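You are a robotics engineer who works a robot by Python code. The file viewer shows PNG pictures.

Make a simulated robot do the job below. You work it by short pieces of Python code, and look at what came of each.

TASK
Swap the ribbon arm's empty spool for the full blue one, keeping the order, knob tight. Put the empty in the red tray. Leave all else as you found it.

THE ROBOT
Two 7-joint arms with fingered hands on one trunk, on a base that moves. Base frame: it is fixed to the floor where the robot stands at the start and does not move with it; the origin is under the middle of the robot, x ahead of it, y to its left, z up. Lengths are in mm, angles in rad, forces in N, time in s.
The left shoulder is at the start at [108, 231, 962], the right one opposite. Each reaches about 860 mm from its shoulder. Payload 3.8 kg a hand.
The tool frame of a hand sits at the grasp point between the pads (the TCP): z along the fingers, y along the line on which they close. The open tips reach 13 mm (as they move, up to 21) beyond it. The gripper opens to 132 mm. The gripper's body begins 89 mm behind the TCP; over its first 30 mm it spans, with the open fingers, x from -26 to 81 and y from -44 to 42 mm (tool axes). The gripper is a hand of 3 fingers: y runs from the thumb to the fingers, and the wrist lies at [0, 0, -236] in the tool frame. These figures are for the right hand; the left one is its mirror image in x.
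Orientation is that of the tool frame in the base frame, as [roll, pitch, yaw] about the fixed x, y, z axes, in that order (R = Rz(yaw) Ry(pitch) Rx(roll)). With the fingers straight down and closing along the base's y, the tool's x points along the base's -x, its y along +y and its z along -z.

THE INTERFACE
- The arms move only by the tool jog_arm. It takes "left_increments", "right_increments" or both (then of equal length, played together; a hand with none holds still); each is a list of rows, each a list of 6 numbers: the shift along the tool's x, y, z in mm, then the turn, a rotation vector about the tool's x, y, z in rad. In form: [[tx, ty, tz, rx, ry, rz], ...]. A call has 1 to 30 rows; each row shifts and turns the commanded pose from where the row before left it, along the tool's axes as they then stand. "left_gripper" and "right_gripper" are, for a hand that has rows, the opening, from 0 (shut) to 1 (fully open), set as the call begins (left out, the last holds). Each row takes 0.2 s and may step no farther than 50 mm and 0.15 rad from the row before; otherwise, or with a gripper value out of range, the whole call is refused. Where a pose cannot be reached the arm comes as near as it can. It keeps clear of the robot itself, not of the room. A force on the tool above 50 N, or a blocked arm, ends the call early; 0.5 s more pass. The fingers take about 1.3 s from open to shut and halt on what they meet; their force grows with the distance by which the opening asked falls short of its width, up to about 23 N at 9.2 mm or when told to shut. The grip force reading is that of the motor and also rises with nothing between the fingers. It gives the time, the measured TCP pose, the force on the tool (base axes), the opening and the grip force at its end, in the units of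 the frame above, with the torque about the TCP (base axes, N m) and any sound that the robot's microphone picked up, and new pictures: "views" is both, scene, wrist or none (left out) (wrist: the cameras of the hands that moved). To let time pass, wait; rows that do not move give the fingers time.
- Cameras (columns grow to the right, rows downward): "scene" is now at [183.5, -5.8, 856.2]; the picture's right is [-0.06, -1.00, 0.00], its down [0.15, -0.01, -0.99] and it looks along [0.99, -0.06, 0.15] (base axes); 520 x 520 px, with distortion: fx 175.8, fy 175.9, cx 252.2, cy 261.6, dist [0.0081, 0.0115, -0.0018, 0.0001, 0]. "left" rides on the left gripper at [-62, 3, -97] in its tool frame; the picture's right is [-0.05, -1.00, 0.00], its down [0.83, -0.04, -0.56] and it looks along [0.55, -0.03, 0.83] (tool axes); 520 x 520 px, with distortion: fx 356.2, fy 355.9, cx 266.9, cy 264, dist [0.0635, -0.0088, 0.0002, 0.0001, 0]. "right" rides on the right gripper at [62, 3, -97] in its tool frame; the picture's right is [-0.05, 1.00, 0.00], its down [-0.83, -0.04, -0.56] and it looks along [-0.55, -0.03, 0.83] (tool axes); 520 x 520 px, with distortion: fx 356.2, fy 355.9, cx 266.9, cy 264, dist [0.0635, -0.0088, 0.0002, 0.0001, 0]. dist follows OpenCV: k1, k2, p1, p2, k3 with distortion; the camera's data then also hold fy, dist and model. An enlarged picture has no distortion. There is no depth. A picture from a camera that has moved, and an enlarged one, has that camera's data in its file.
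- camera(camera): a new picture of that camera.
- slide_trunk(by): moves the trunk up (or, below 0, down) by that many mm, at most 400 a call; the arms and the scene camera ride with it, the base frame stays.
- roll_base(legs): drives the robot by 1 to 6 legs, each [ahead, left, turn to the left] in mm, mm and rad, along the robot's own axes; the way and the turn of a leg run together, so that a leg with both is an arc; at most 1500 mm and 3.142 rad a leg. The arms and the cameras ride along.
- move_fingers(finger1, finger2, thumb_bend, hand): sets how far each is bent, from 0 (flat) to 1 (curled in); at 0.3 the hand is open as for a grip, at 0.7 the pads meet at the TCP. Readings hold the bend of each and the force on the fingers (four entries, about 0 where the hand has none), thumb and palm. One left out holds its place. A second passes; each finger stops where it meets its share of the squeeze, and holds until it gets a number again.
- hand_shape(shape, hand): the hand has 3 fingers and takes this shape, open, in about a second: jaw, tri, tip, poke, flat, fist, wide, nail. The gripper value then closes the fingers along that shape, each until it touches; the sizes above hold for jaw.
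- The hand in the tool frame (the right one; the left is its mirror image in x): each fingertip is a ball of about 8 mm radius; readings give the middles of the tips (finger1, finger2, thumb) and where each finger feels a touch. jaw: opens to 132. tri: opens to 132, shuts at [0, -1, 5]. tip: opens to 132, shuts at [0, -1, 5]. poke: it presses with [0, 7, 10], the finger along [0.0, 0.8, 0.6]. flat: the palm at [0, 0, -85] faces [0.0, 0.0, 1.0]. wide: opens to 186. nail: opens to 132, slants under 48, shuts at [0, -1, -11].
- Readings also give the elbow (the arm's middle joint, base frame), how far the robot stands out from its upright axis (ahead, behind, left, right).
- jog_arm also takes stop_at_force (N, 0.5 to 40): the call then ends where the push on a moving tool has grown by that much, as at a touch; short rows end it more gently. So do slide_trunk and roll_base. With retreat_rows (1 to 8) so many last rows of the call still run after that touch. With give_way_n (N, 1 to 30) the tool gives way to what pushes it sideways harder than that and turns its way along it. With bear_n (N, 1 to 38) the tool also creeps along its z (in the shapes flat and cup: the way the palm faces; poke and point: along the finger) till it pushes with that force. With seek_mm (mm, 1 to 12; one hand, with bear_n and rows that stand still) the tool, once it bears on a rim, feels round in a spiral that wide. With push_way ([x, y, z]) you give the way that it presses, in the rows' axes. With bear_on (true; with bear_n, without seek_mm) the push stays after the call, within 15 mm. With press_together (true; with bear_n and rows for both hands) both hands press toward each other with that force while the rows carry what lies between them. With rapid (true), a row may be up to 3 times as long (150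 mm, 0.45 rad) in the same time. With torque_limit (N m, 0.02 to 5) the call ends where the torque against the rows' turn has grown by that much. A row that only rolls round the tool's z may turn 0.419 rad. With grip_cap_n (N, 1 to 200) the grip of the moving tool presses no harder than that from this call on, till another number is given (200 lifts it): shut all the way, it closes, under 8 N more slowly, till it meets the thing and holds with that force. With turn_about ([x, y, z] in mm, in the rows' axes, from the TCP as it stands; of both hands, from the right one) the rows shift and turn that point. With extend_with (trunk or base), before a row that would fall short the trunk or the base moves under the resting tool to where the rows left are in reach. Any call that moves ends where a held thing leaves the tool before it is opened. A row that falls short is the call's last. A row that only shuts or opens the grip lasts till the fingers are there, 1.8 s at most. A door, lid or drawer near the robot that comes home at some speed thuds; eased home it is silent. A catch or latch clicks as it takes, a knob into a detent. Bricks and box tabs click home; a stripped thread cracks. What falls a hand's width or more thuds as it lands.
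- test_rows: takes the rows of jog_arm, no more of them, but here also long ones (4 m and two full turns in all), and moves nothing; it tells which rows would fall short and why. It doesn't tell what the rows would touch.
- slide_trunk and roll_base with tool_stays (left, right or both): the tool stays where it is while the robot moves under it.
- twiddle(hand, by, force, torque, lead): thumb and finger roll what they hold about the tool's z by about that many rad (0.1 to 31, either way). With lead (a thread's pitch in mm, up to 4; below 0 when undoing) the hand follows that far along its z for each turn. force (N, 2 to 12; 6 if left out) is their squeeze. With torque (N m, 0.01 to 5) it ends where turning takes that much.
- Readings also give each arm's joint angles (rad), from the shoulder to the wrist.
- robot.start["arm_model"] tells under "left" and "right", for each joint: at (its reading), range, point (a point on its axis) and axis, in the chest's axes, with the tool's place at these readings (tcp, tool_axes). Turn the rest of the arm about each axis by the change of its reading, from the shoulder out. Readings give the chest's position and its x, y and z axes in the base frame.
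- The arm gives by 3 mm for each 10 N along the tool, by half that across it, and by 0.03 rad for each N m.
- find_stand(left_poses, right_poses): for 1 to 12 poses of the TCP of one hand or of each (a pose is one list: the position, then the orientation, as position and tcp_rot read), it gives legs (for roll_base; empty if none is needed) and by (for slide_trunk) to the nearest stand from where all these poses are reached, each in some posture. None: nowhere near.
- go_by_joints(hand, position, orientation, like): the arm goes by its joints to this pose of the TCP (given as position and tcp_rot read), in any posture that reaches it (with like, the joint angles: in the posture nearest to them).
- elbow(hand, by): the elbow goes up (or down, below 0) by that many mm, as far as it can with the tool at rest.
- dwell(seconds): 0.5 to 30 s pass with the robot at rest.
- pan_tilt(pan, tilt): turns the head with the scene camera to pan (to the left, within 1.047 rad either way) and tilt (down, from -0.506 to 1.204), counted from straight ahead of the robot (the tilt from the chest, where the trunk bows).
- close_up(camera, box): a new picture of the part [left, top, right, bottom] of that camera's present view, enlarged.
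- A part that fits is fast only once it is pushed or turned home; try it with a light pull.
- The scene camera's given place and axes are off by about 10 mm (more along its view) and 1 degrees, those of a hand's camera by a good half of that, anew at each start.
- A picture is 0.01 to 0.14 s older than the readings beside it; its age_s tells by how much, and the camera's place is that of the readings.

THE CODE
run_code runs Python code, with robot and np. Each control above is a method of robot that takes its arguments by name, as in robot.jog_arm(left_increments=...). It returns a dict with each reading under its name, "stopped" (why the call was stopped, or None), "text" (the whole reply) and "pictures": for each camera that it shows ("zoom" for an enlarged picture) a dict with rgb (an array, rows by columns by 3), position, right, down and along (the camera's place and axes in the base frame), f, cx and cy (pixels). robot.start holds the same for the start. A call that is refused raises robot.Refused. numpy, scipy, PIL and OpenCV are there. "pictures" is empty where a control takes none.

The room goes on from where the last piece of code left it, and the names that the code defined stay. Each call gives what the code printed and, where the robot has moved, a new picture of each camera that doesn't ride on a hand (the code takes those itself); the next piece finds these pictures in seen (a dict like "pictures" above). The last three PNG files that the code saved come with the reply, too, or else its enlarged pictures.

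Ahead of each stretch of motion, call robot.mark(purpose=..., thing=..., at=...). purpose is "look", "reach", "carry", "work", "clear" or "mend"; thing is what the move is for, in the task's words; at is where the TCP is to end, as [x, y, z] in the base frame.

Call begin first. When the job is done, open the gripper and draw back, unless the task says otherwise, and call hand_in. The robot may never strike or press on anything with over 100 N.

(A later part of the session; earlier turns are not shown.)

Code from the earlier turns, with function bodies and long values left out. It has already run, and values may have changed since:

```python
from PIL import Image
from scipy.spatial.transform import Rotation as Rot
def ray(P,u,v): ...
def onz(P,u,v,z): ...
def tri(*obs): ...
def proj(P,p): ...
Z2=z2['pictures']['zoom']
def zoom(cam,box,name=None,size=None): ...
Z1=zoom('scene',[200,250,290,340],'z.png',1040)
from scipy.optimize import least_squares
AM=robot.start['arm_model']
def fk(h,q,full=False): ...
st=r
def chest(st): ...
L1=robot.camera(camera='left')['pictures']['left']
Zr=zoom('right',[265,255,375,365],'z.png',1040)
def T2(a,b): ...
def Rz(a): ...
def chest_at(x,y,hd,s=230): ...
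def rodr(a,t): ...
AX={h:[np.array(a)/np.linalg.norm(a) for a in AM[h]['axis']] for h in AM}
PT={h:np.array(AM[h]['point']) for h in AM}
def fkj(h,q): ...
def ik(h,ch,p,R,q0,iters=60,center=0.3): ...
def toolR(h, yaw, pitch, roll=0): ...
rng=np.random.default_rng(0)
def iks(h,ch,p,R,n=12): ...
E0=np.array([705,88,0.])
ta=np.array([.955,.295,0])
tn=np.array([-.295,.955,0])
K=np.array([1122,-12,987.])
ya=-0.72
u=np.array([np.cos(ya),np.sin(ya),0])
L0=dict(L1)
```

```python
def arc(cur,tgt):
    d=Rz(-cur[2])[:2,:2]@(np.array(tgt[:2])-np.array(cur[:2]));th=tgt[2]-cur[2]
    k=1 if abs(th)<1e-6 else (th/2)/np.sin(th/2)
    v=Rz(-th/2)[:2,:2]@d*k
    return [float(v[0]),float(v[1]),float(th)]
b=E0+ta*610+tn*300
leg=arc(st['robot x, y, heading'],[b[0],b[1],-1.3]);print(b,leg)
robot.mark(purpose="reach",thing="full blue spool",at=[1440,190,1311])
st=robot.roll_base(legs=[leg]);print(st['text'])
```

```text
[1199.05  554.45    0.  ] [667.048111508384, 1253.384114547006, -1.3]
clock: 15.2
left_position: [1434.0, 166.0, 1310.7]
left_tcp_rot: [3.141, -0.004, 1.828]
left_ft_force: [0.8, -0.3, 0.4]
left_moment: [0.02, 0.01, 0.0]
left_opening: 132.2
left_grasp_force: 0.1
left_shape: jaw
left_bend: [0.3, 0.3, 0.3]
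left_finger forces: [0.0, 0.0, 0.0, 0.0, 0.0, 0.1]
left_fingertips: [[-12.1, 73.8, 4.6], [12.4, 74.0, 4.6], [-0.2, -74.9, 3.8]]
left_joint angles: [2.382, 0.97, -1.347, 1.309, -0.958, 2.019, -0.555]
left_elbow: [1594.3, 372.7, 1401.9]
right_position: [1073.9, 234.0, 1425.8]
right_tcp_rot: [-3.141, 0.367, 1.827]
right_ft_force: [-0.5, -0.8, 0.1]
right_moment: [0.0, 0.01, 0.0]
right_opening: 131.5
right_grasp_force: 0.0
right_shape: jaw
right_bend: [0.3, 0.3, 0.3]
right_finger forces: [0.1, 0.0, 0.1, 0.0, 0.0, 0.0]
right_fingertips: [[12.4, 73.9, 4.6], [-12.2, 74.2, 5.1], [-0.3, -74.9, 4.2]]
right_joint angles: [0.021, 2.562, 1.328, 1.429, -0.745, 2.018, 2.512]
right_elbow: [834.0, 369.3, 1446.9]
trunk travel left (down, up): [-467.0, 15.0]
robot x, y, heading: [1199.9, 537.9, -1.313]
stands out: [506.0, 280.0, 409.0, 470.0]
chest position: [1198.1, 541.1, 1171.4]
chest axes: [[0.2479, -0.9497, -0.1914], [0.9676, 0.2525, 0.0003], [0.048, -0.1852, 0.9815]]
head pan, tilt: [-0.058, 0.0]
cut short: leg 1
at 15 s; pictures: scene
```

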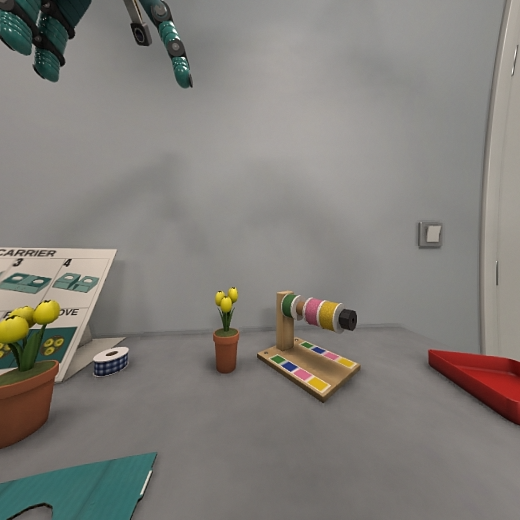

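```python
print(st['stopped'],{k:v for k,v in st.items() if k in('cut short','sound')})
S2=seen['scene'];print({k:v for k,v in S2.items() if k!='rgb'})
Z2a=zoom('scene',[250,280,370,400],'a.png',1040)
Z2b=zoom('scene',[60,310,160,410],'b.png',1040)
R2=robot.camera(camera='right')['pictures']['right'];L2=robot.camera(camera='left')['pictures']['left']
Image.fromarray(np.hstack([L2['rgb'],R2['rgb']])).save('c.png')
```

```text
None {'cut short': 'leg 1'}
{'position': array([1246.3,  330.2, 1096.3]), 'right': array([-0.981, -0.196, -0.   ]), 'down': array([ 0.   ,  0.001, -1.   ]), 'along': array([ 0.196, -0.981, -0.001]), 'f': 175.8, 'cx': 252.2, 'cy': 261.6, 'fy': 175.9, 'dist': array([ 0.008,  0.011, -0.002,  0.   ,  0.   ]), 'model': 'radial', 'age_s': 0.035}
at 15 s; pictures: a.png, b.png, c.png
```

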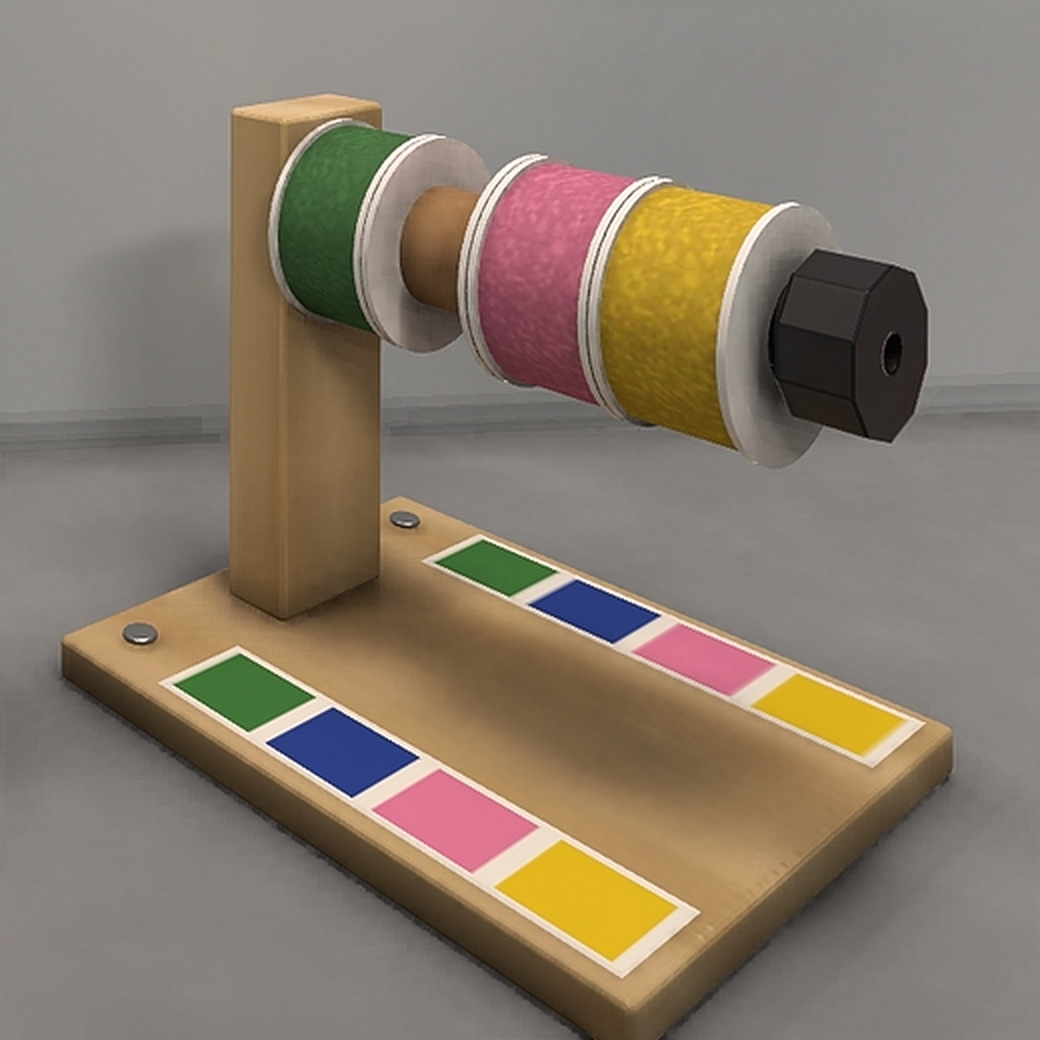

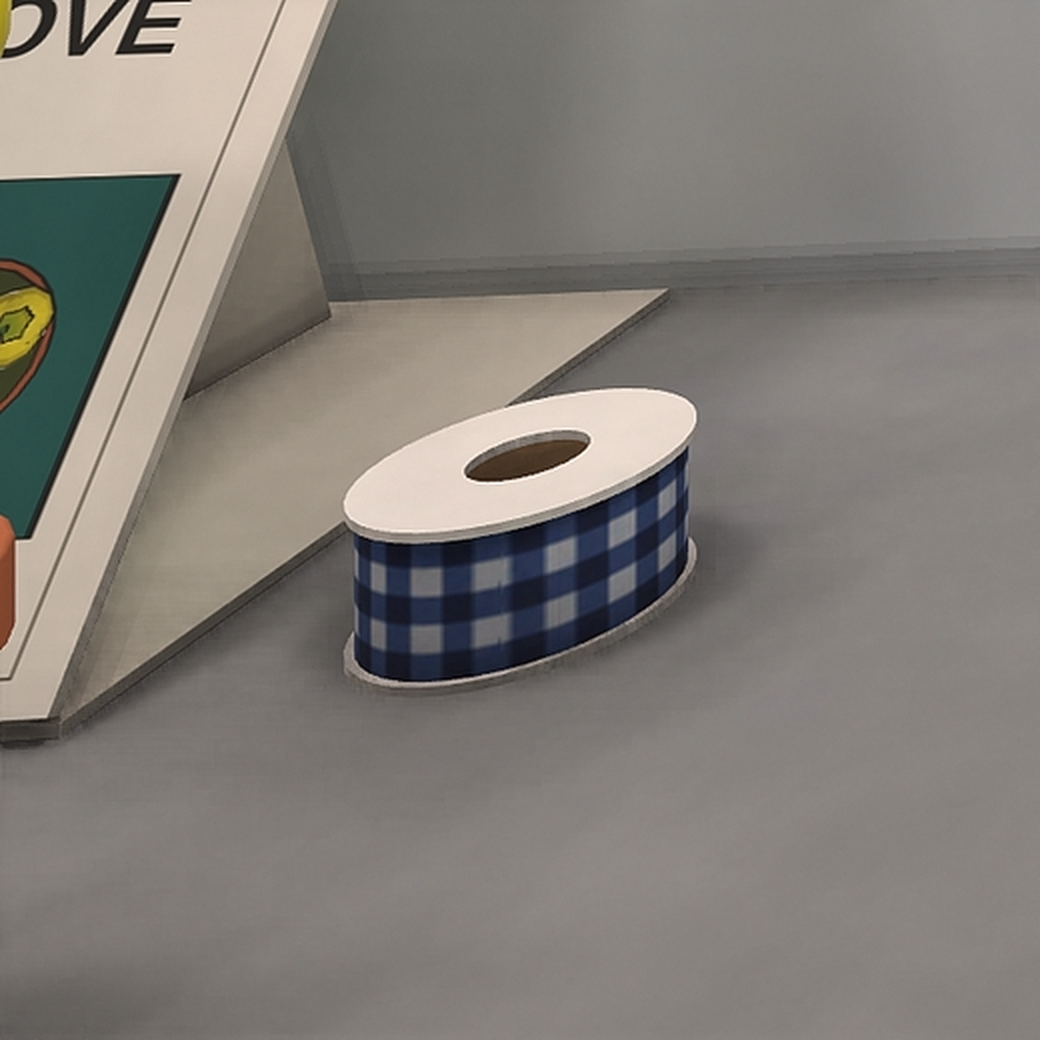

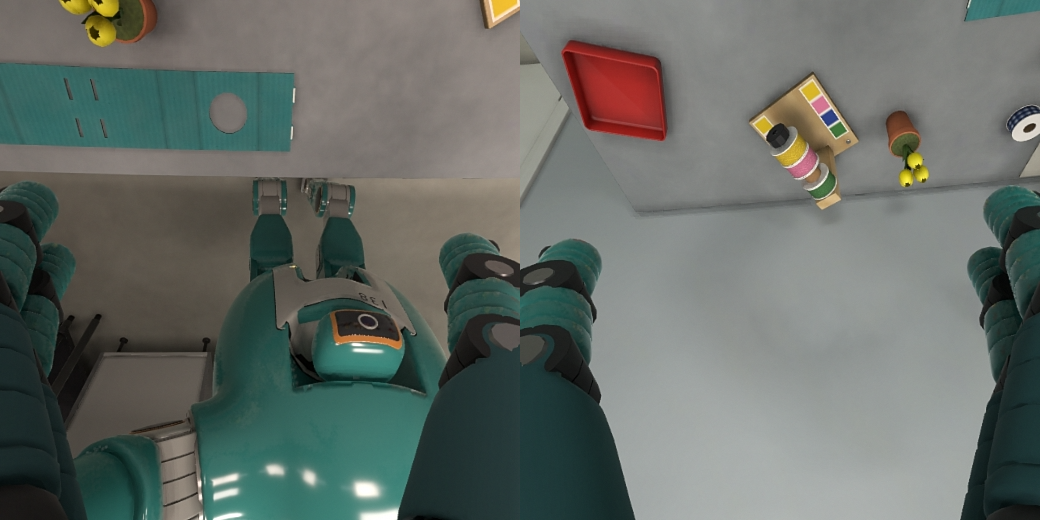

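```python
Zr2a=zoom('right',[215,65,365,215],'a.png',1040)
Zr2b=zoom('right',[430,80,520,170],'b.png',1040)
Zl2=zoom('left',[430,0,520,90],'c.png',1040)
```

```text
at 15 s; pictures: a.png, b.png, c.png
```

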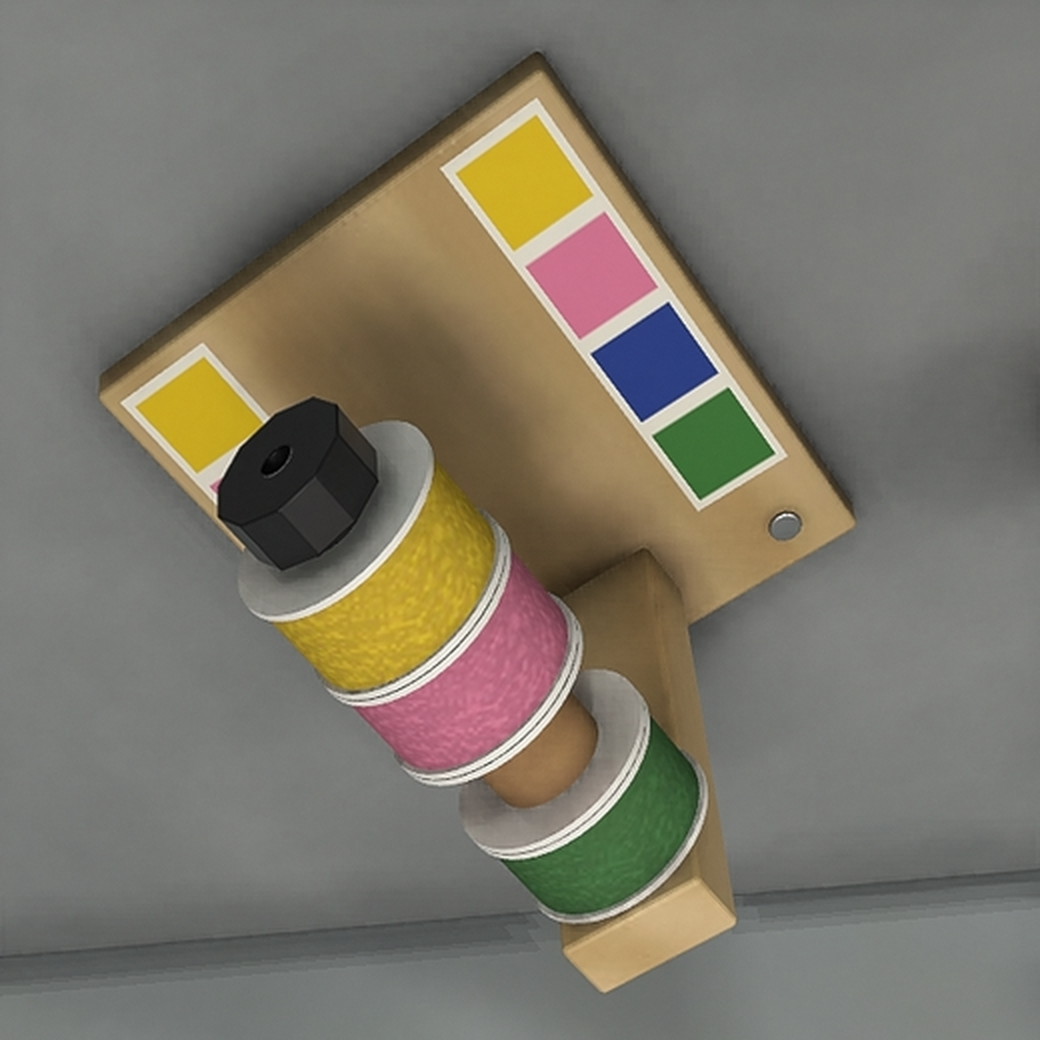

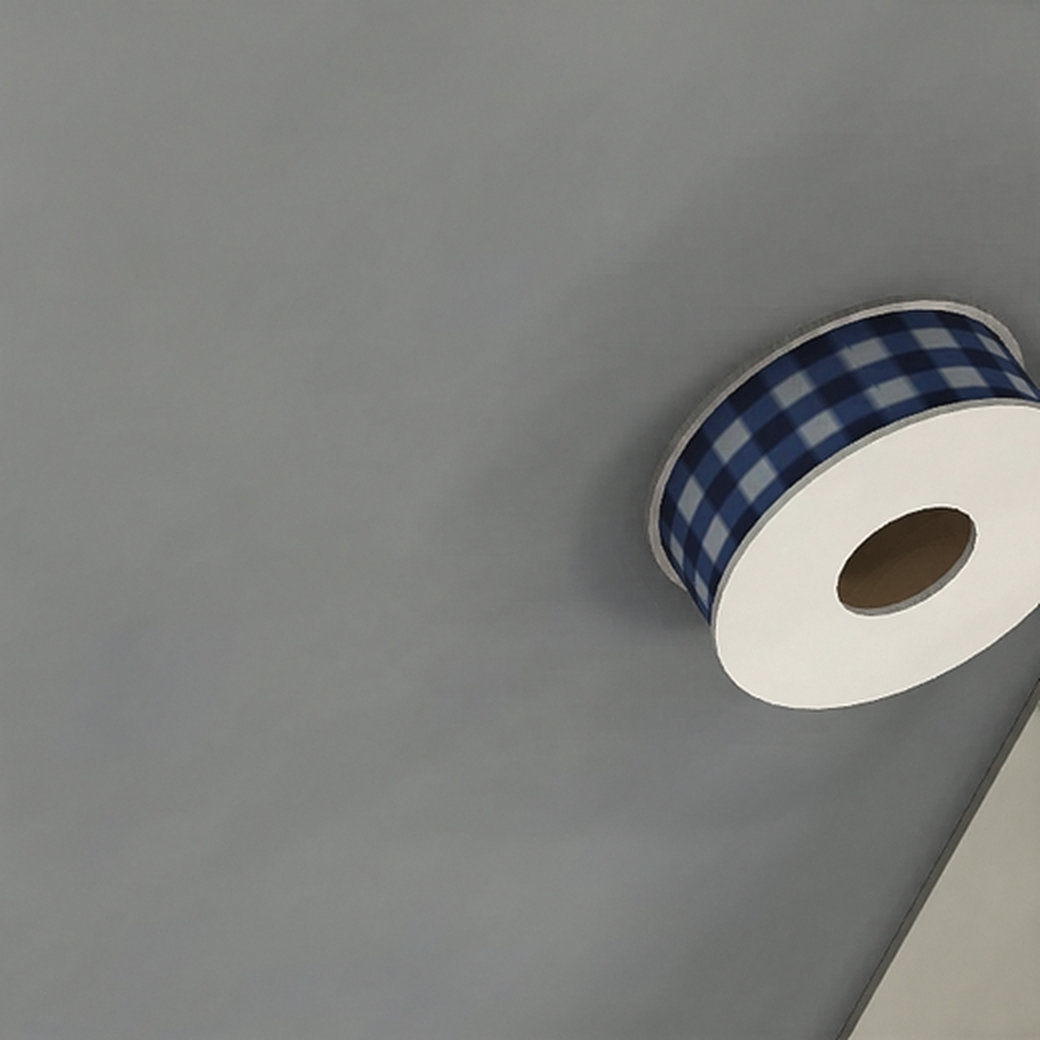

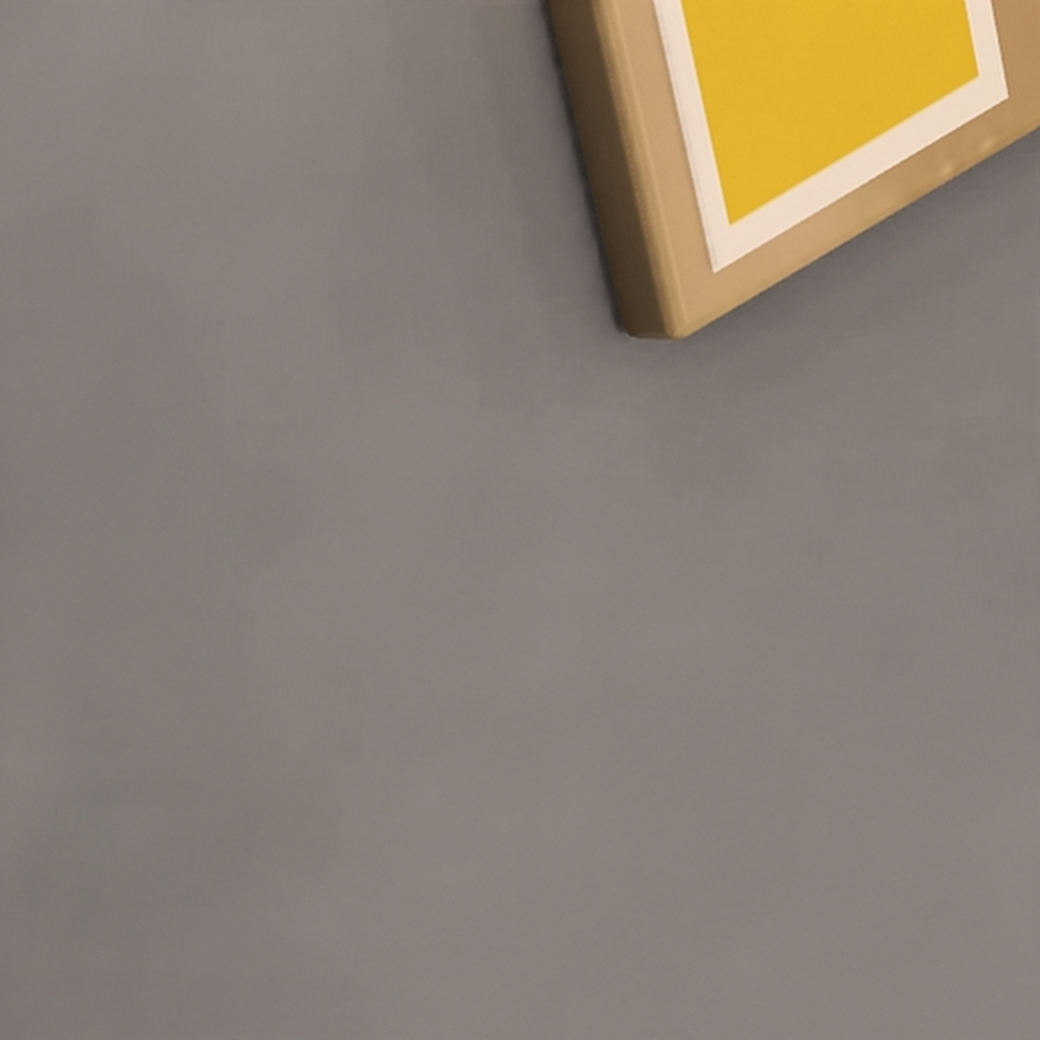

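```python
OBS=[]
def add(P,cam,d,sc=2):
    for n,(a,b) in d.items(): OBS.append((P,cam,n,(a+.5)/sc-.5,(b+.5)/sc-.5))
add(Z2a,'scene',dict(Lfo=(622,977),Lfi=(699,912),Lbo=(160,683),Lbi=(239,647),Rfi=(872,767),Rfo=(925,722),Rbi=(423,561),Rbo=(476,535),sL=(141,632),sR=(404,518),knob=(892,354),pLb=(232,109),pLf=(286,123),pRf=(381,101)))
add(Zr2a,'right',dict(Lfo=(537,98),Lfi=(441,168),Lbo=(787,456),Lbi=(698,510),Rfo=(121,403),Rfi=(204,344),sL=(786,526),knob=(276,460),pLf=(697,878),pLb=(736,921),pRf=(564,952),pRb=(604,993)))
add(Zl2,'left',dict(Lfo=(715,272),Lfi=(1008,97)))
add(Zr,'right',dict(Rfo=(424,149),Rfi=(487,177),Rbo=(166,317),Rbi=(228,343),Lfi=(651,253),Lfo=(708,279),Lbi=(391,407),Lbo=(447,430),sR=(153,352),sL=(387,444),knob=(661,483),pRb=(258,741),pLb=(349,772)))
add(Z1,'scene',dict(Rfo=(644,641),Rfi=(591,629),Rbo=(799,588),Lfo=(411,597),Lfi=(458,606),sR=(801,574),sL=(617,545),knob=(492,374),blue=(440,424),pRb=(744,291)))
add(Z2,'scene',dict(knob=(248,129)),1)
add(Z2b,'scene',dict(blue=(527,455)));add(Zr2b,'right',dict(blue=(906,561)))
CAL={c:np.zeros(6) for c in ['scene','left','right']}
def cor(P,cam,c=None):
    c=CAL[cam] if c is None else c
    B=np.array([P['right'],P['down'],P['along']],float).T
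    Q=dict(P);Q['position']=np.array(P['position'])+B@c[:3];B2=B@Rot.from_rotvec(c[3:]).as_matrix()
    Q['right'],Q['down'],Q['along']=B2.T;return Q
def bundle(verbose=True):
    global PTS
    names=sorted({o[2] for o in OBS if sum(p[2]==o[2] for p in OBS)>1});cams=list(CAL)
    x0=np.r_[np.concatenate([CAL[c] for c in cams]),np.concatenate([tri(*[(cor(o[0],o[1]),o[3],o[4]) for o in OBS if o[2]==n])[0] for n in names])]
    ob=[o for o in OBS if o[2] in names]
    def res(x):
        C={c:x[6*i:6*i+6] for i,c in enumerate(cams)};X=dict(zip(names,x[18:].reshape(-1,3)));r=[]
        for P,c,n,a,b in ob:
            dist=np.linalg.norm(X[n]-P['position'])
            sig=np.hypot(0.8,P['f']*0.3/dist)
            r+=list((proj(cor(P,c,C[c]),X[n])-[a,b])/sig)
        for c in cams:
            k=1 if c=='scene' else .6
            r+=list(C[c][:3]/(np.array([6,6,10])*k))+list(C[c][3:]/(0.012*k))
        zs=np.array([X[n][2] for n in names if n[0] in 'LR' and len(n)==3]);r+=list((zs-zs.mean())/0.2)
        return np.array(r)
    s=least_squares(res,x0,x_scale=np.r_[np.tile([1,1,1,.002,.002,.002],3),np.ones(len(x0)-18)],loss='soft_l1')
    for i,c in enumerate(cams): CAL[c]=s.x[6*i:6*i+6]
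    PTS=dict(zip(names,s.x[18:].reshape(-1,3)))
    if verbose:
        print('rms',np.sqrt(np.mean(s.fun**2)));
        for c in cams: print(c,CAL[c][:3],np.degrees(CAL[c][3:]))
        for n in names: print(n,PTS[n],[round(float(np.linalg.norm(s.fun[2*i:2*i+2])),1) for i,o in enumerate(ob) if o[2]==n])
bundle()
```

```text
rms 0.5029307326334969
scene [ 2.873  4.746 -6.602] [-0.095  0.291 -0.176]
left [ 2.552 -1.229 -5.834] [0.239 0.428 0.043]
right [ 0.398  0.376 -2.416] [0.066 0.504 0.429]
Lbi [1262.467  -85.665  870.506] [0.1, 0.1, 0.2]
Lbo [1281.959  -63.65   870.496] [0.2, 0.2, 0.2]
Lfi [1164.091   -0.151  870.458] [0.4, 0.5, 0.2, 0.5, 1.9]
Lfo [1183.553   22.265  870.451] [0.5, 0.5, 0.2, 0.3, 1.6]
Rbi [1209.919 -146.378  870.552] [0.4, 0.8]
Rbo [1191.893 -168.1    870.455] [0.3, 0.7, 0.9]
Rfi [1111.644  -60.586  870.517] [0.1, 0.2, 0.6, 0.6]
Rfo [1092.045  -82.884  870.544] [0.6, 0.8, 1.4, 0.9]
blue [1614.37    14.671  890.124] [0.8, 0.7, 0.7]
knob [1122.429  -16.94   983.027] [0.7, 0.2, 0.3, 0.8, 1.4]
pLb [1266.195 -113.265 1012.562] [0.2, 0.3, 0.2]
pLf [1250.791 -100.876 1011.483] [0.5, 0.5]
pRb [1238.625 -145.899 1012.147] [0.8, 1.1, 0.6]
pRf [1223.191 -132.122 1013.234] [0.2, 0.2]
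sL [1289.393  -85.552  871.689] [0.4, 0.5, 1.0, 0.7]
sR [1213.87  -172.991  871.691] [0.4, 1.0, 1.1]
at 15 s; pictures: none, as the robot has not moved
```

```python
from PIL import ImageDraw
K=PTS['knob'].copy();ya=-0.7176;u=np.array([np.cos(ya),np.sin(ya),0]);w=np.array([-np.sin(ya),np.cos(ya),0]);ez=np.array([0,0,1.])
def onplane(P,a,b,p0,n,sc=2):
    o,d=ray(P,(a+.5)/sc-.5,(b+.5)/sc-.5);return o+d*((np.array(p0)-o)@n)/(d@n)
def circ(c,n,rad,N=120):
    n=np.array(n,float);a=np.cross(n,[0.3,0.5,0.8]);a/=np.linalg.norm(a);b=np.cross(n,a)
    return [np.array(c)+rad*(a*np.cos(t)+b*np.sin(t)) for t in np.linspace(0,2*np.pi,N)]
def overlay(P,cam,curves,name,size=1040,dots=True):
    Q=cor(P,cam) if cam else P;sc=size/520;im=Image.fromarray(P['rgb']).resize((size,size),Image.LANCZOS);d=ImageDraw.Draw(im)
    for cv,col in curves:
        for p in cv:
            x,y=(proj(Q,p)+.5)*sc-.5
            d.ellipse([x-1.2,y-1.2,x+1.2,y+1.2],fill=col)
    im.save(name)
Q=cor(Z2b,'scene');B=PTS['blue'].copy()
print([np.linalg.norm(onplane(Q,a,b,B,ez)-B).round(1) for a,b in [(344,505),(696,412),(635,388),(410,534),(465,471),(590,438)]])
for zt in [858,859,860]: print(zt,[np.linalg.norm((onplane(Q,a,b,[0,0,zt],ez)-B)[:2]).round(1) for a,b in [(410,696),(520,678),(620,637)]])
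Q=cor(Z2a,'scene')
# top-of-flange pixels -> distance along the axis
for a,b in [(790,203),(655,177),(535,155),(432,135),(345,120)]:
    p=onplane(Q,a,b,K,w);print((p-K)@u,p[2]-K[2])
for a,b in [(770,467),(640,427),(515,386),(412,352)]:
    p=onplane(Q,a,b,K,w);print((p-K)@u,p[2]-K[2])
for a,b in [(894,264),(916,274),(928,320),(926,389),(890,443),(866,435),(853,403),(854,339),(870,293)]:
    p=onplane(Q,a,b,K,u)-K;print('kn',np.linalg.norm(p).round(1),np.degrees(np.arctan2(p[2],p@w)).round())
```

```text
[np.float64(28.9), np.float64(28.9), np.float64(29.0), np.float64(29.5), np.float64(10.2), np.float64(10.3)]
858 [np.float64(28.3), np.float64(28.1), np.float64(28.1)]
859 [np.float64(29.9), np.float64(30.0), np.float64(29.8)]
860 [np.float64(31.5), np.float64(32.0), np.float64(31.5)]
21.485144272444636 27.58769354697165
53.40340659242843 27.732081676963276
86.01272904771712 27.595365147311327
117.89526345935735 27.765702644854628
148.1961302151251 27.382634088357236
25.70240560322208 -32.61112864651
57.004813648163015 -33.18472304076761
91.65572658238797 -33.162752997859684
124.31847541063259 -33.08251463018519
kn 18.7 92.0
kn 18.7 128.0
kn 18.1 169.0
kn 20.4 -146.0
kn 18.9 -87.0
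kn 19.0 -50.0
kn 19.3 -20.0
kn 19.0 20.0
kn 18.0 54.0
at 15 s; pictures: none, as the robot has not moved
```

```python
H=858.6
def tf(p): p=np.array(p)-E0;return np.array([p@ta,-p@tn,p[2]])
Q=cor(Z2b,'scene');print('blue',tf(B))
c1=onplane(Q,62,722,[0,0,H+3],ez);c2=onplane(Q,668,291,[0,0,H+3],ez);print(tf(c1),tf(c2))
Q=cor(S2,'scene')
print('card top',tf(tri((Q,117,249),(cor(Z1,'scene'),283,45))[0]))
Z2c=zoom('scene',[0,240,260,500],'a.png',1040)
Q=cor(Z1,'scene')
print('pot2',tf(onplane(Q,248,470,[0,0,H],ez)),'pot1',tf(onplane(Q,513,537,[0,0,H],ez)))
print('tulips2',tf(tri((Q,131,121),(cor(S2,'scene'),47,312))[0]),tf(tri((Q,112,132),(cor(S2,'scene'),11,329))[0]))
print('tulips1',tf(tri((Q,242,145),(cor(S2,'scene'),226,304))[0]))
Q=cor(L2,'left');print('edge',[tf(onz(Q,a,b,H)) for a,b in [(10,172),(250,177),(515,179)]],'green',[tf(onz(Q,a,b,H)) for a,b in [(294,73),(291,151)]])
Q=cor(R2,'right');print('tray',[onz(Q,a-520,b,893) for a,b in [(564,45),(660,58),(667,140),(586,130)]])
print(tf(K))
```

```text
blue [846.816 338.293 890.124]
[905.281 302.795 861.6  ] [905.055 490.946 861.6  ]
card top [ 906.697  451.673 1123.908]
pot2 [895.159 214.36  858.6  ] pot1 [610.81  313.451 858.6  ]
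tulips2 [ 854.281  215.584 1017.178] [ 870.942  193.217 1002.401]
tulips1 [ 600.946  292.588 1002.15 ]
edge [array([1108.038,    4.832,  858.6  ]), array([738.491,   4.875, 858.6  ]), array([320.468,   2.643, 858.6  ])] green [array([676.599, 150.159, 858.6  ]), array([675.063,  46.493, 858.6  ])]
tray [array([797.217,   3.17 , 893.   ]), array([934.399,  15.385, 893.   ]), array([ 934.87 , -134.786,  893.   ]), array([ 793.1  , -143.076,  893.   ])]
[367.687 223.359 983.027]
at 15 s; pictures: a.png
```

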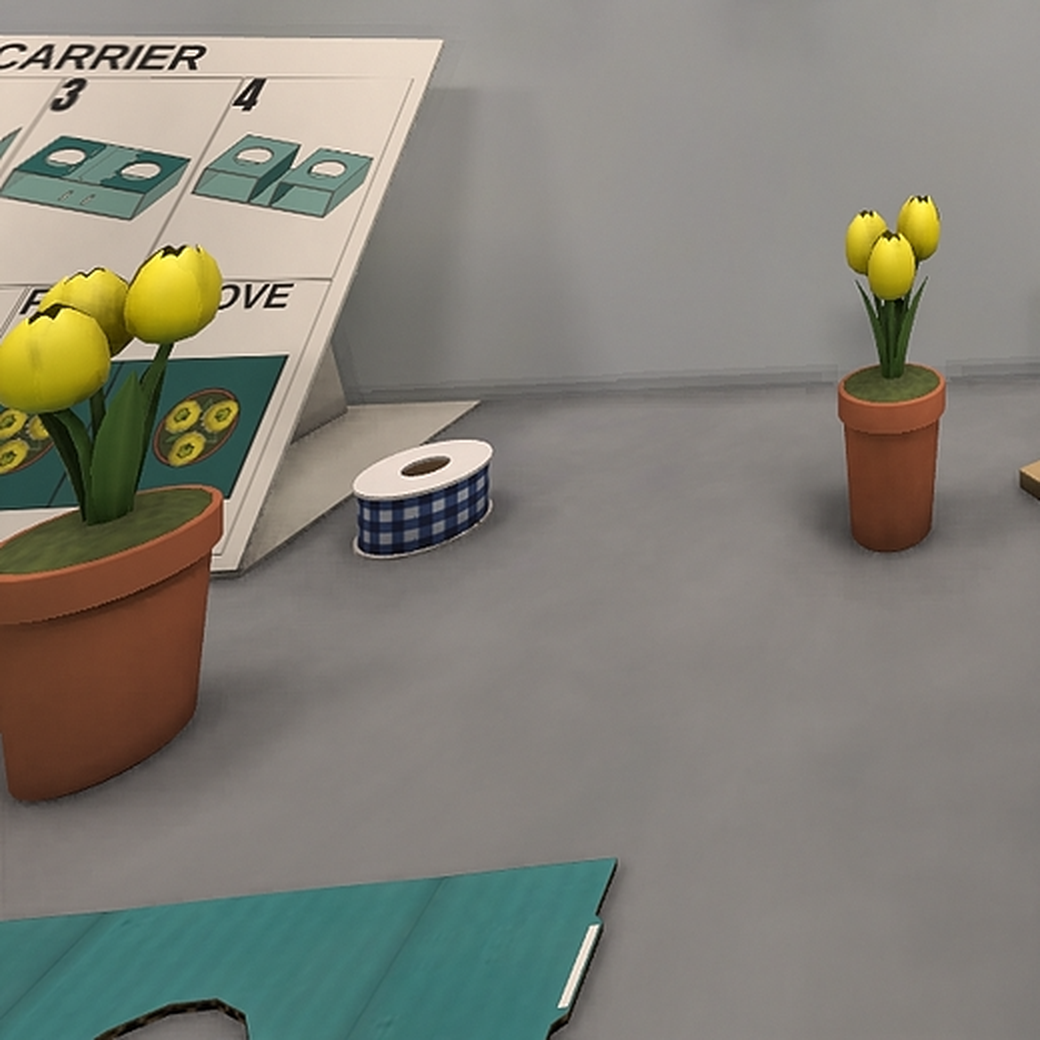

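```python
from scipy.spatial.transform import Slerp
def pose(h,s=None):
    s=s or st
    return np.array(s[h+'_position'],float),Rot.from_euler('xyz',s[h+'_tcp_rot']).as_matrix()
def dense(wps,rnd=0.5):
    # polyline through poses with rounded corners
    def mix(A,B,t): return (A[0]*(1-t)+B[0]*t, A[1]@Rot.from_rotvec(Rot.from_matrix(A[1].T@B[1]).as_rotvec()*t).as_matrix())
    wps=[(np.array(a[0],float),a[1]) for a in wps];out=[];cur=wps[0]
    for i in range(1,len(wps)):
        if i<len(wps)-1:
            rr=RND if np.isscalar(RND) else RND[i-1]
            la=np.linalg.norm(wps[i][0]-wps[i-1][0]);lb=np.linalg.norm(wps[i+1][0]-wps[i][0])
            A=mix(wps[i],wps[i-1],min(rnd,rr/max(la,1e-6)));Bq=mix(wps[i],wps[i+1],min(rnd,rr/max(lb,1e-6)))
            out+=[mix(cur,A,t) for t in np.linspace(0,1,40)]
            out+=[mix(mix(A,wps[i],t),mix(wps[i],Bq,t),t) for t in np.linspace(0,1,30)];cur=Bq
        else: out+=[mix(cur,wps[i],t) for t in np.linspace(0,1,40)]
    return out,mix
RND=50
def plan(h,wps,v=42,wv=0.135,start=None,rnd=50,ease=True,n=None):
    global RND;RND=rnd
    P0=start or pose(h);D,mix=dense([P0]+list(wps))
    ds=[0]+[max(np.linalg.norm(b[0]-a[0])/v,Rot.from_matrix(a[1].T@b[1]).magnitude()/wv)+1e-9 for a,b in zip(D,D[1:])]
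    s=np.cumsum(ds);L=s[-1]
    N=n or max(1,int(np.ceil(L+(1.0 if ease and L>1 else 0))))
    wt=np.ones(N)
    if ease and N>=3: wt[0]=.6;wt[-1]=.4
    ss=np.r_[0,np.cumsum(wt)]/wt.sum()*L;Ps=[]
    for x in ss:
        i=min(np.searchsorted(s,x,side='right'),len(s)-1);Ps.append(mix(D[i-1],D[i],np.clip((x-s[i-1])/(s[i]-s[i-1]),0,1)))
    rows=[[float(x) for x in np.r_[a[1].T@(b[0]-a[0]),Rot.from_matrix(a[1].T@b[1]).as_rotvec()]] for a,b in zip(Ps,Ps[1:])]
    global LASTP;LASTP=Ps
    return rows
def show(h):
    s=st;print(h,'t',s['clock'],'stopped',s['stopped'],'pos',s[h+'_position'],'rot',s[h+'_tcp_rot'],'F',s[h+'_ft_force'],'M',s[h+'_moment'],'open',s[h+'_opening'],'grip',s[h+'_grasp_force'])
    print('  tips',s[h+'_fingertips'],'ff',s[h+'_finger forces'],'q',s[h+'_joint angles'],'elbow',s[h+'_elbow'])
    ex={k:v for k,v in s.items() if k not in robot.start and k!='pictures'}
    if ex: print('  ',ex)
def jog(h,rows,g=None,**kw):
    global st
    a={h+'_increments':rows}
    if g is not None: a[h+'_gripper']=g
    r=robot.jog_arm(**a,**kw);st={**{k:v for k,v in st.items() if k in robot.start},**r};show(h);return r
def test(h,rows): print(len(rows),robot.test_rows(**{h+'_increments':rows})['text'])
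Rb=toolR('left',0.2998-np.pi,np.pi/2)
rows=plan('left',[(B*[1,1,0]+[0,0,1110]-8*ta,Rb),(B*[1,1,0]+[0,0,965],Rb)])
test('left',rows+[[0,0,76,0,0,0]])
print(np.array([tf(p[0]) for p in LASTP]))
```

```text
17 every row is in reach
left fingertips at the last pose, as now bent (base frame): [[1624.0, -60.0, 884.0], [1647.0, -52.0, 884.0], [1592.0, 86.0, 885.0]]
[[ 719.205  140.565 1310.7  ]
 [ 725.234  150.531 1300.584]
 [ 735.282  167.141 1283.725]
 [ 745.331  183.751 1266.865]
 [ 755.379  200.361 1250.006]
 [ 765.428  216.971 1233.146]
 [ 775.476  233.581 1216.286]
 [ 785.525  250.19  1199.427]
 [ 795.573  266.8   1182.567]
 [ 805.622  283.41  1165.708]
 [ 815.67   300.02  1148.848]
 [ 825.809  316.63  1130.34 ]
 [ 836.149  332.38  1099.631]
 [ 841.537  338.286 1060.708]
 [ 843.739  338.293 1020.83 ]
 [ 845.937  338.293  980.951]
 [ 846.816  338.293  965.   ]]
at 15 s; pictures: scene
```

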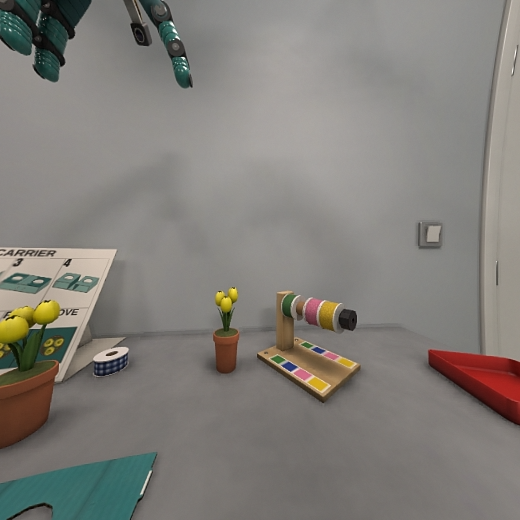

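```python
robot.mark(purpose="reach",thing="full blue spool",at=[float(B[0]),float(B[1]),889])
r=jog('left',rows,0.65,views='both')
L3=r['pictures']['left']
overlay(L3,'left',[(circ(B,ez,29),'red'),(circ(B,ez,10.2),'red')],'a.png')
```

```text
left t 18.8 stopped None pos [1613.7, 16.6, 964.2] rot [3.141, 0.003, 0.296] F [-0.5, -1.0, 0.4] M [0.01, -0.01, 0.02] open 85.9 grip 0.0
  tips [[-11.3, 50.1, 4.9], [11.5, 51.9, 5.4], [0.2, -52.5, 4.1]] ff [0.0, 0.0, 0.0, 0.1, 0.0, 0.1] q [1.737, 0.908, -1.531, 1.014, -1.332, 1.459, -2.651] elbow [1646.0, 313.6, 1228.1]
   {"left joints allow a turn about the tool's z of": [0.349, -5.76]}
at 19 s; pictures: scene, a.png
```

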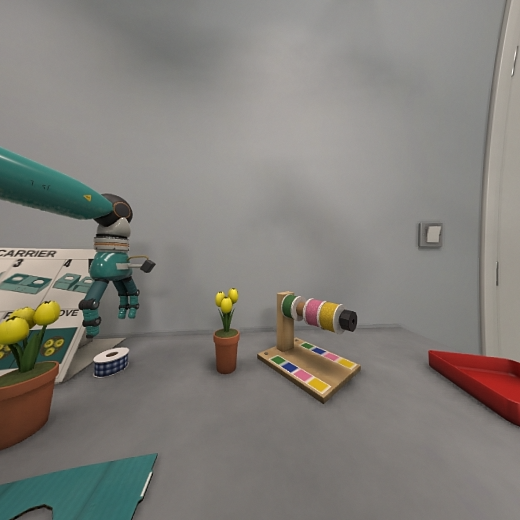

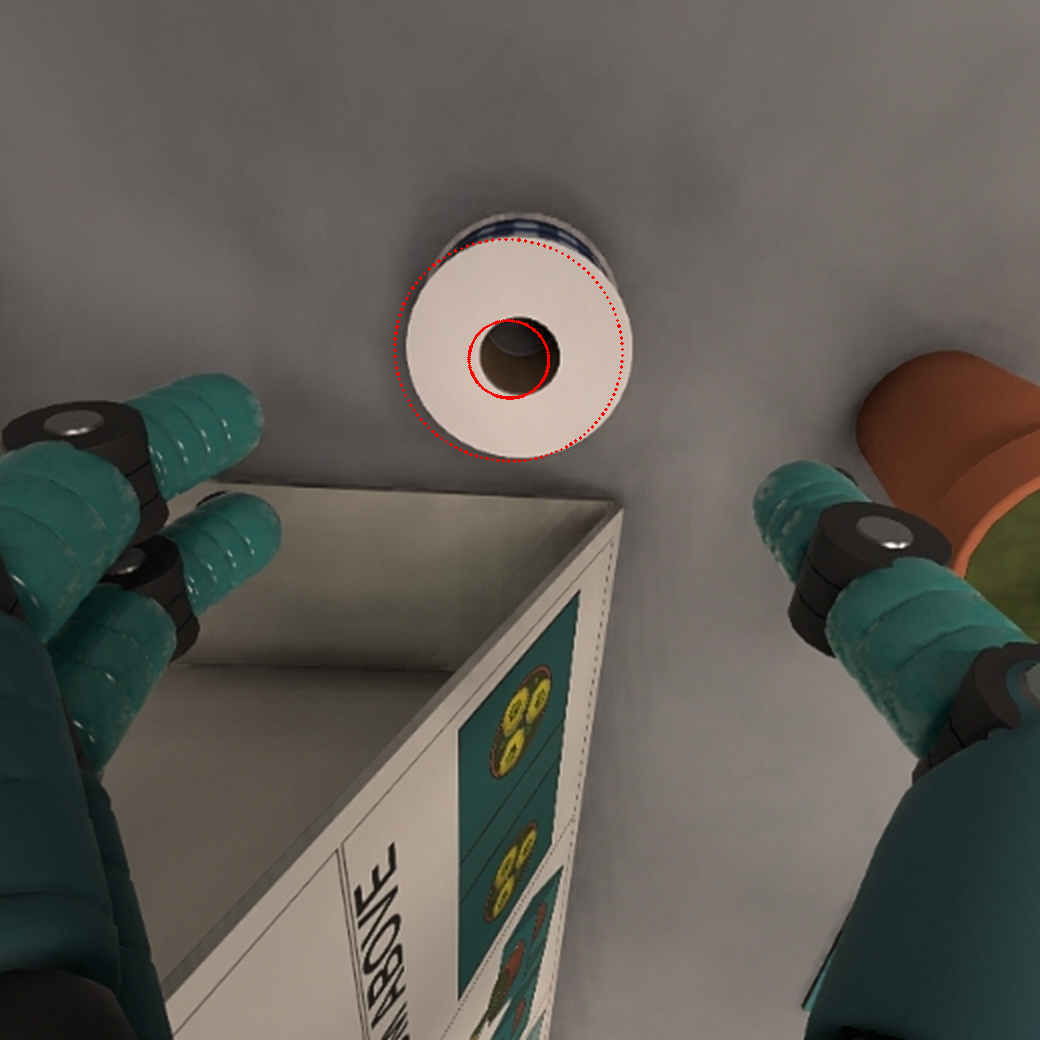

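```python
add(L3,'left',dict(blue=(520,356)));bundle(False);print(CAL,PTS['blue']);B=PTS['blue'].copy()
rows=plan('left',[(B*[1,1,0]+[0,0,882],Rb)],v=30)
r=jog('left',rows)
if not r['stopped'] and np.linalg.norm(st['left_ft_force'])<3:
    r=jog('left',[[0]*6],0.0,grip_cap_n=15,views='both')
    L4=r['pictures']['left']
    overlay(L4,'left',[(circ(B,ez,29),'red'),(circ(B,ez,10.2),'red')],'a.png')
    print(r['text'])
```

```text
{'scene': array([ 3.684,  5.251, -8.01 , -0.002,  0.003, -0.003]), 'left': array([ 1.305, -0.166, -6.119,  0.003,  0.009,  0.001]), 'right': array([-0.364, -0.401, -3.383,  0.001,  0.01 ,  0.006])} [1613.916   16.375  889.571]
left t 20.1 stopped None pos [1615.2, 16.2, 882.7] rot [3.141, 0.001, 0.304] F [0.2, -0.3, 0.4] M [0.0, 0.03, 0.02] open 85.9 grip 0.1
  tips [[-11.3, 50.1, 4.9], [11.5, 51.9, 5.4], [0.2, -52.5, 4.1]] ff [0.0, 0.1, 0.0, 0.1, 0.1, 0.1] q [1.613, 0.845, -1.543, 0.972, -1.375, 1.335, -2.655] elbow [1639.8, 308.6, 1184.7]
   {"left joints allow a turn about the tool's z of": [0.349, -5.76]}
left t 22.4 stopped None pos [1615.1, 16.5, 882.4] rot [3.141, 0.001, 0.304] F [0.4, -0.6, -0.6] M [0.0, 0.0, 0.01] open 49.3 grip 15.0
  tips [[-12.0, 31.6, 4.8], [11.8, 30.6, 4.9], [-0.5, -35.5, 3.8]] ff [7.5, 6.6, 0.0, 0.0, 14.0, 0.1] q [1.611, 0.846, -1.543, 0.974, -1.375, 1.333, -2.653] elbow [1639.8, 308.6, 1184.7]
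   {'left_mean force': [-0.16, -0.08, -0.07], 'left_touch': [[-10.7, 26.1, 5.0], [9.5, 24.3, 4.8], [-1.1, -28.4, 4.3]], 'right_mean force': [-0.18, -0.03, -0.11], "left joints allow a turn about the tool's z of": [0.349, -5.76]}
clock: 22.4
left_position: [1615.1, 16.5, 882.4]
left_tcp_rot: [3.141, 0.001, 0.304]
left_ft_force: [0.4, -0.6, -0.6]
left_mean force: [-0.16, -0.08, -0.07]
left_moment: [0.0, 0.0, 0.01]
left_opening: 49.3
left_grasp_force: 15.0
left_shape: jaw
left_bend: [0.56, 0.57, 0.54]
left_finger forces: [7.5, 6.6, 0.0, 0.0, 14.0, 0.1]
left_fingertips: [[-12.0, 31.6, 4.8], [11.8, 30.6, 4.9], [-0.5, -35.5, 3.8]]
left_touch: [[-10.7, 26.1, 5.0], [9.5, 24.3, 4.8], [-1.1, -28.4, 4.3]]
left_joint angles: [1.611, 0.846, -1.543, 0.974, -1.375, 1.333, -2.653]
left_elbow: [1639.8, 308.6, 1184.7]
right_position: [1073.3, 234.6, 1426.4]
right_tcp_rot: [-3.141, 0.367, 1.827]
right_ft_force: [0.8, -0.4, 0.6]
right_mean force: [-0.18, -0.03, -0.11]
right_moment: [0.01, 0.02, 0.0]
right_opening: 131.5
right_grasp_force: 0.1
right_shape: jaw
right_bend: [0.3, 0.3, 0.3]
right_finger forces: [0.0, 0.0, 0.0, 0.0, 0.1, 0.0]
right_fingertips: [[12.4, 73.9, 4.6], [-12.2, 74.2, 5.1], [-0.3, -74.9, 4.2]]
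right_joint angles: [0.016, 2.562, 1.326, 1.433, -0.745, 2.014, 2.51]
right_elbow: [833.4, 370.3, 1447.9]
left joints allow a turn about the tool's z of: [0.349, -5.76]
trunk travel left (down, up): [-467.0, 15.0]
robot x, y, heading: [1200.0, 537.9, -1.313]
stands out: [676.0, 280.0, 442.0, 470.0]
chest position: [1197.8, 543.0, 1171.4]
chest axes: [[0.248, -0.9506, -0.1868], [0.9676, 0.2525, 0.0], [0.0472, -0.1807, 0.9824]]
head pan, tilt: [-0.058, 0.0]
at 22 s; pictures: scene, a.png
```

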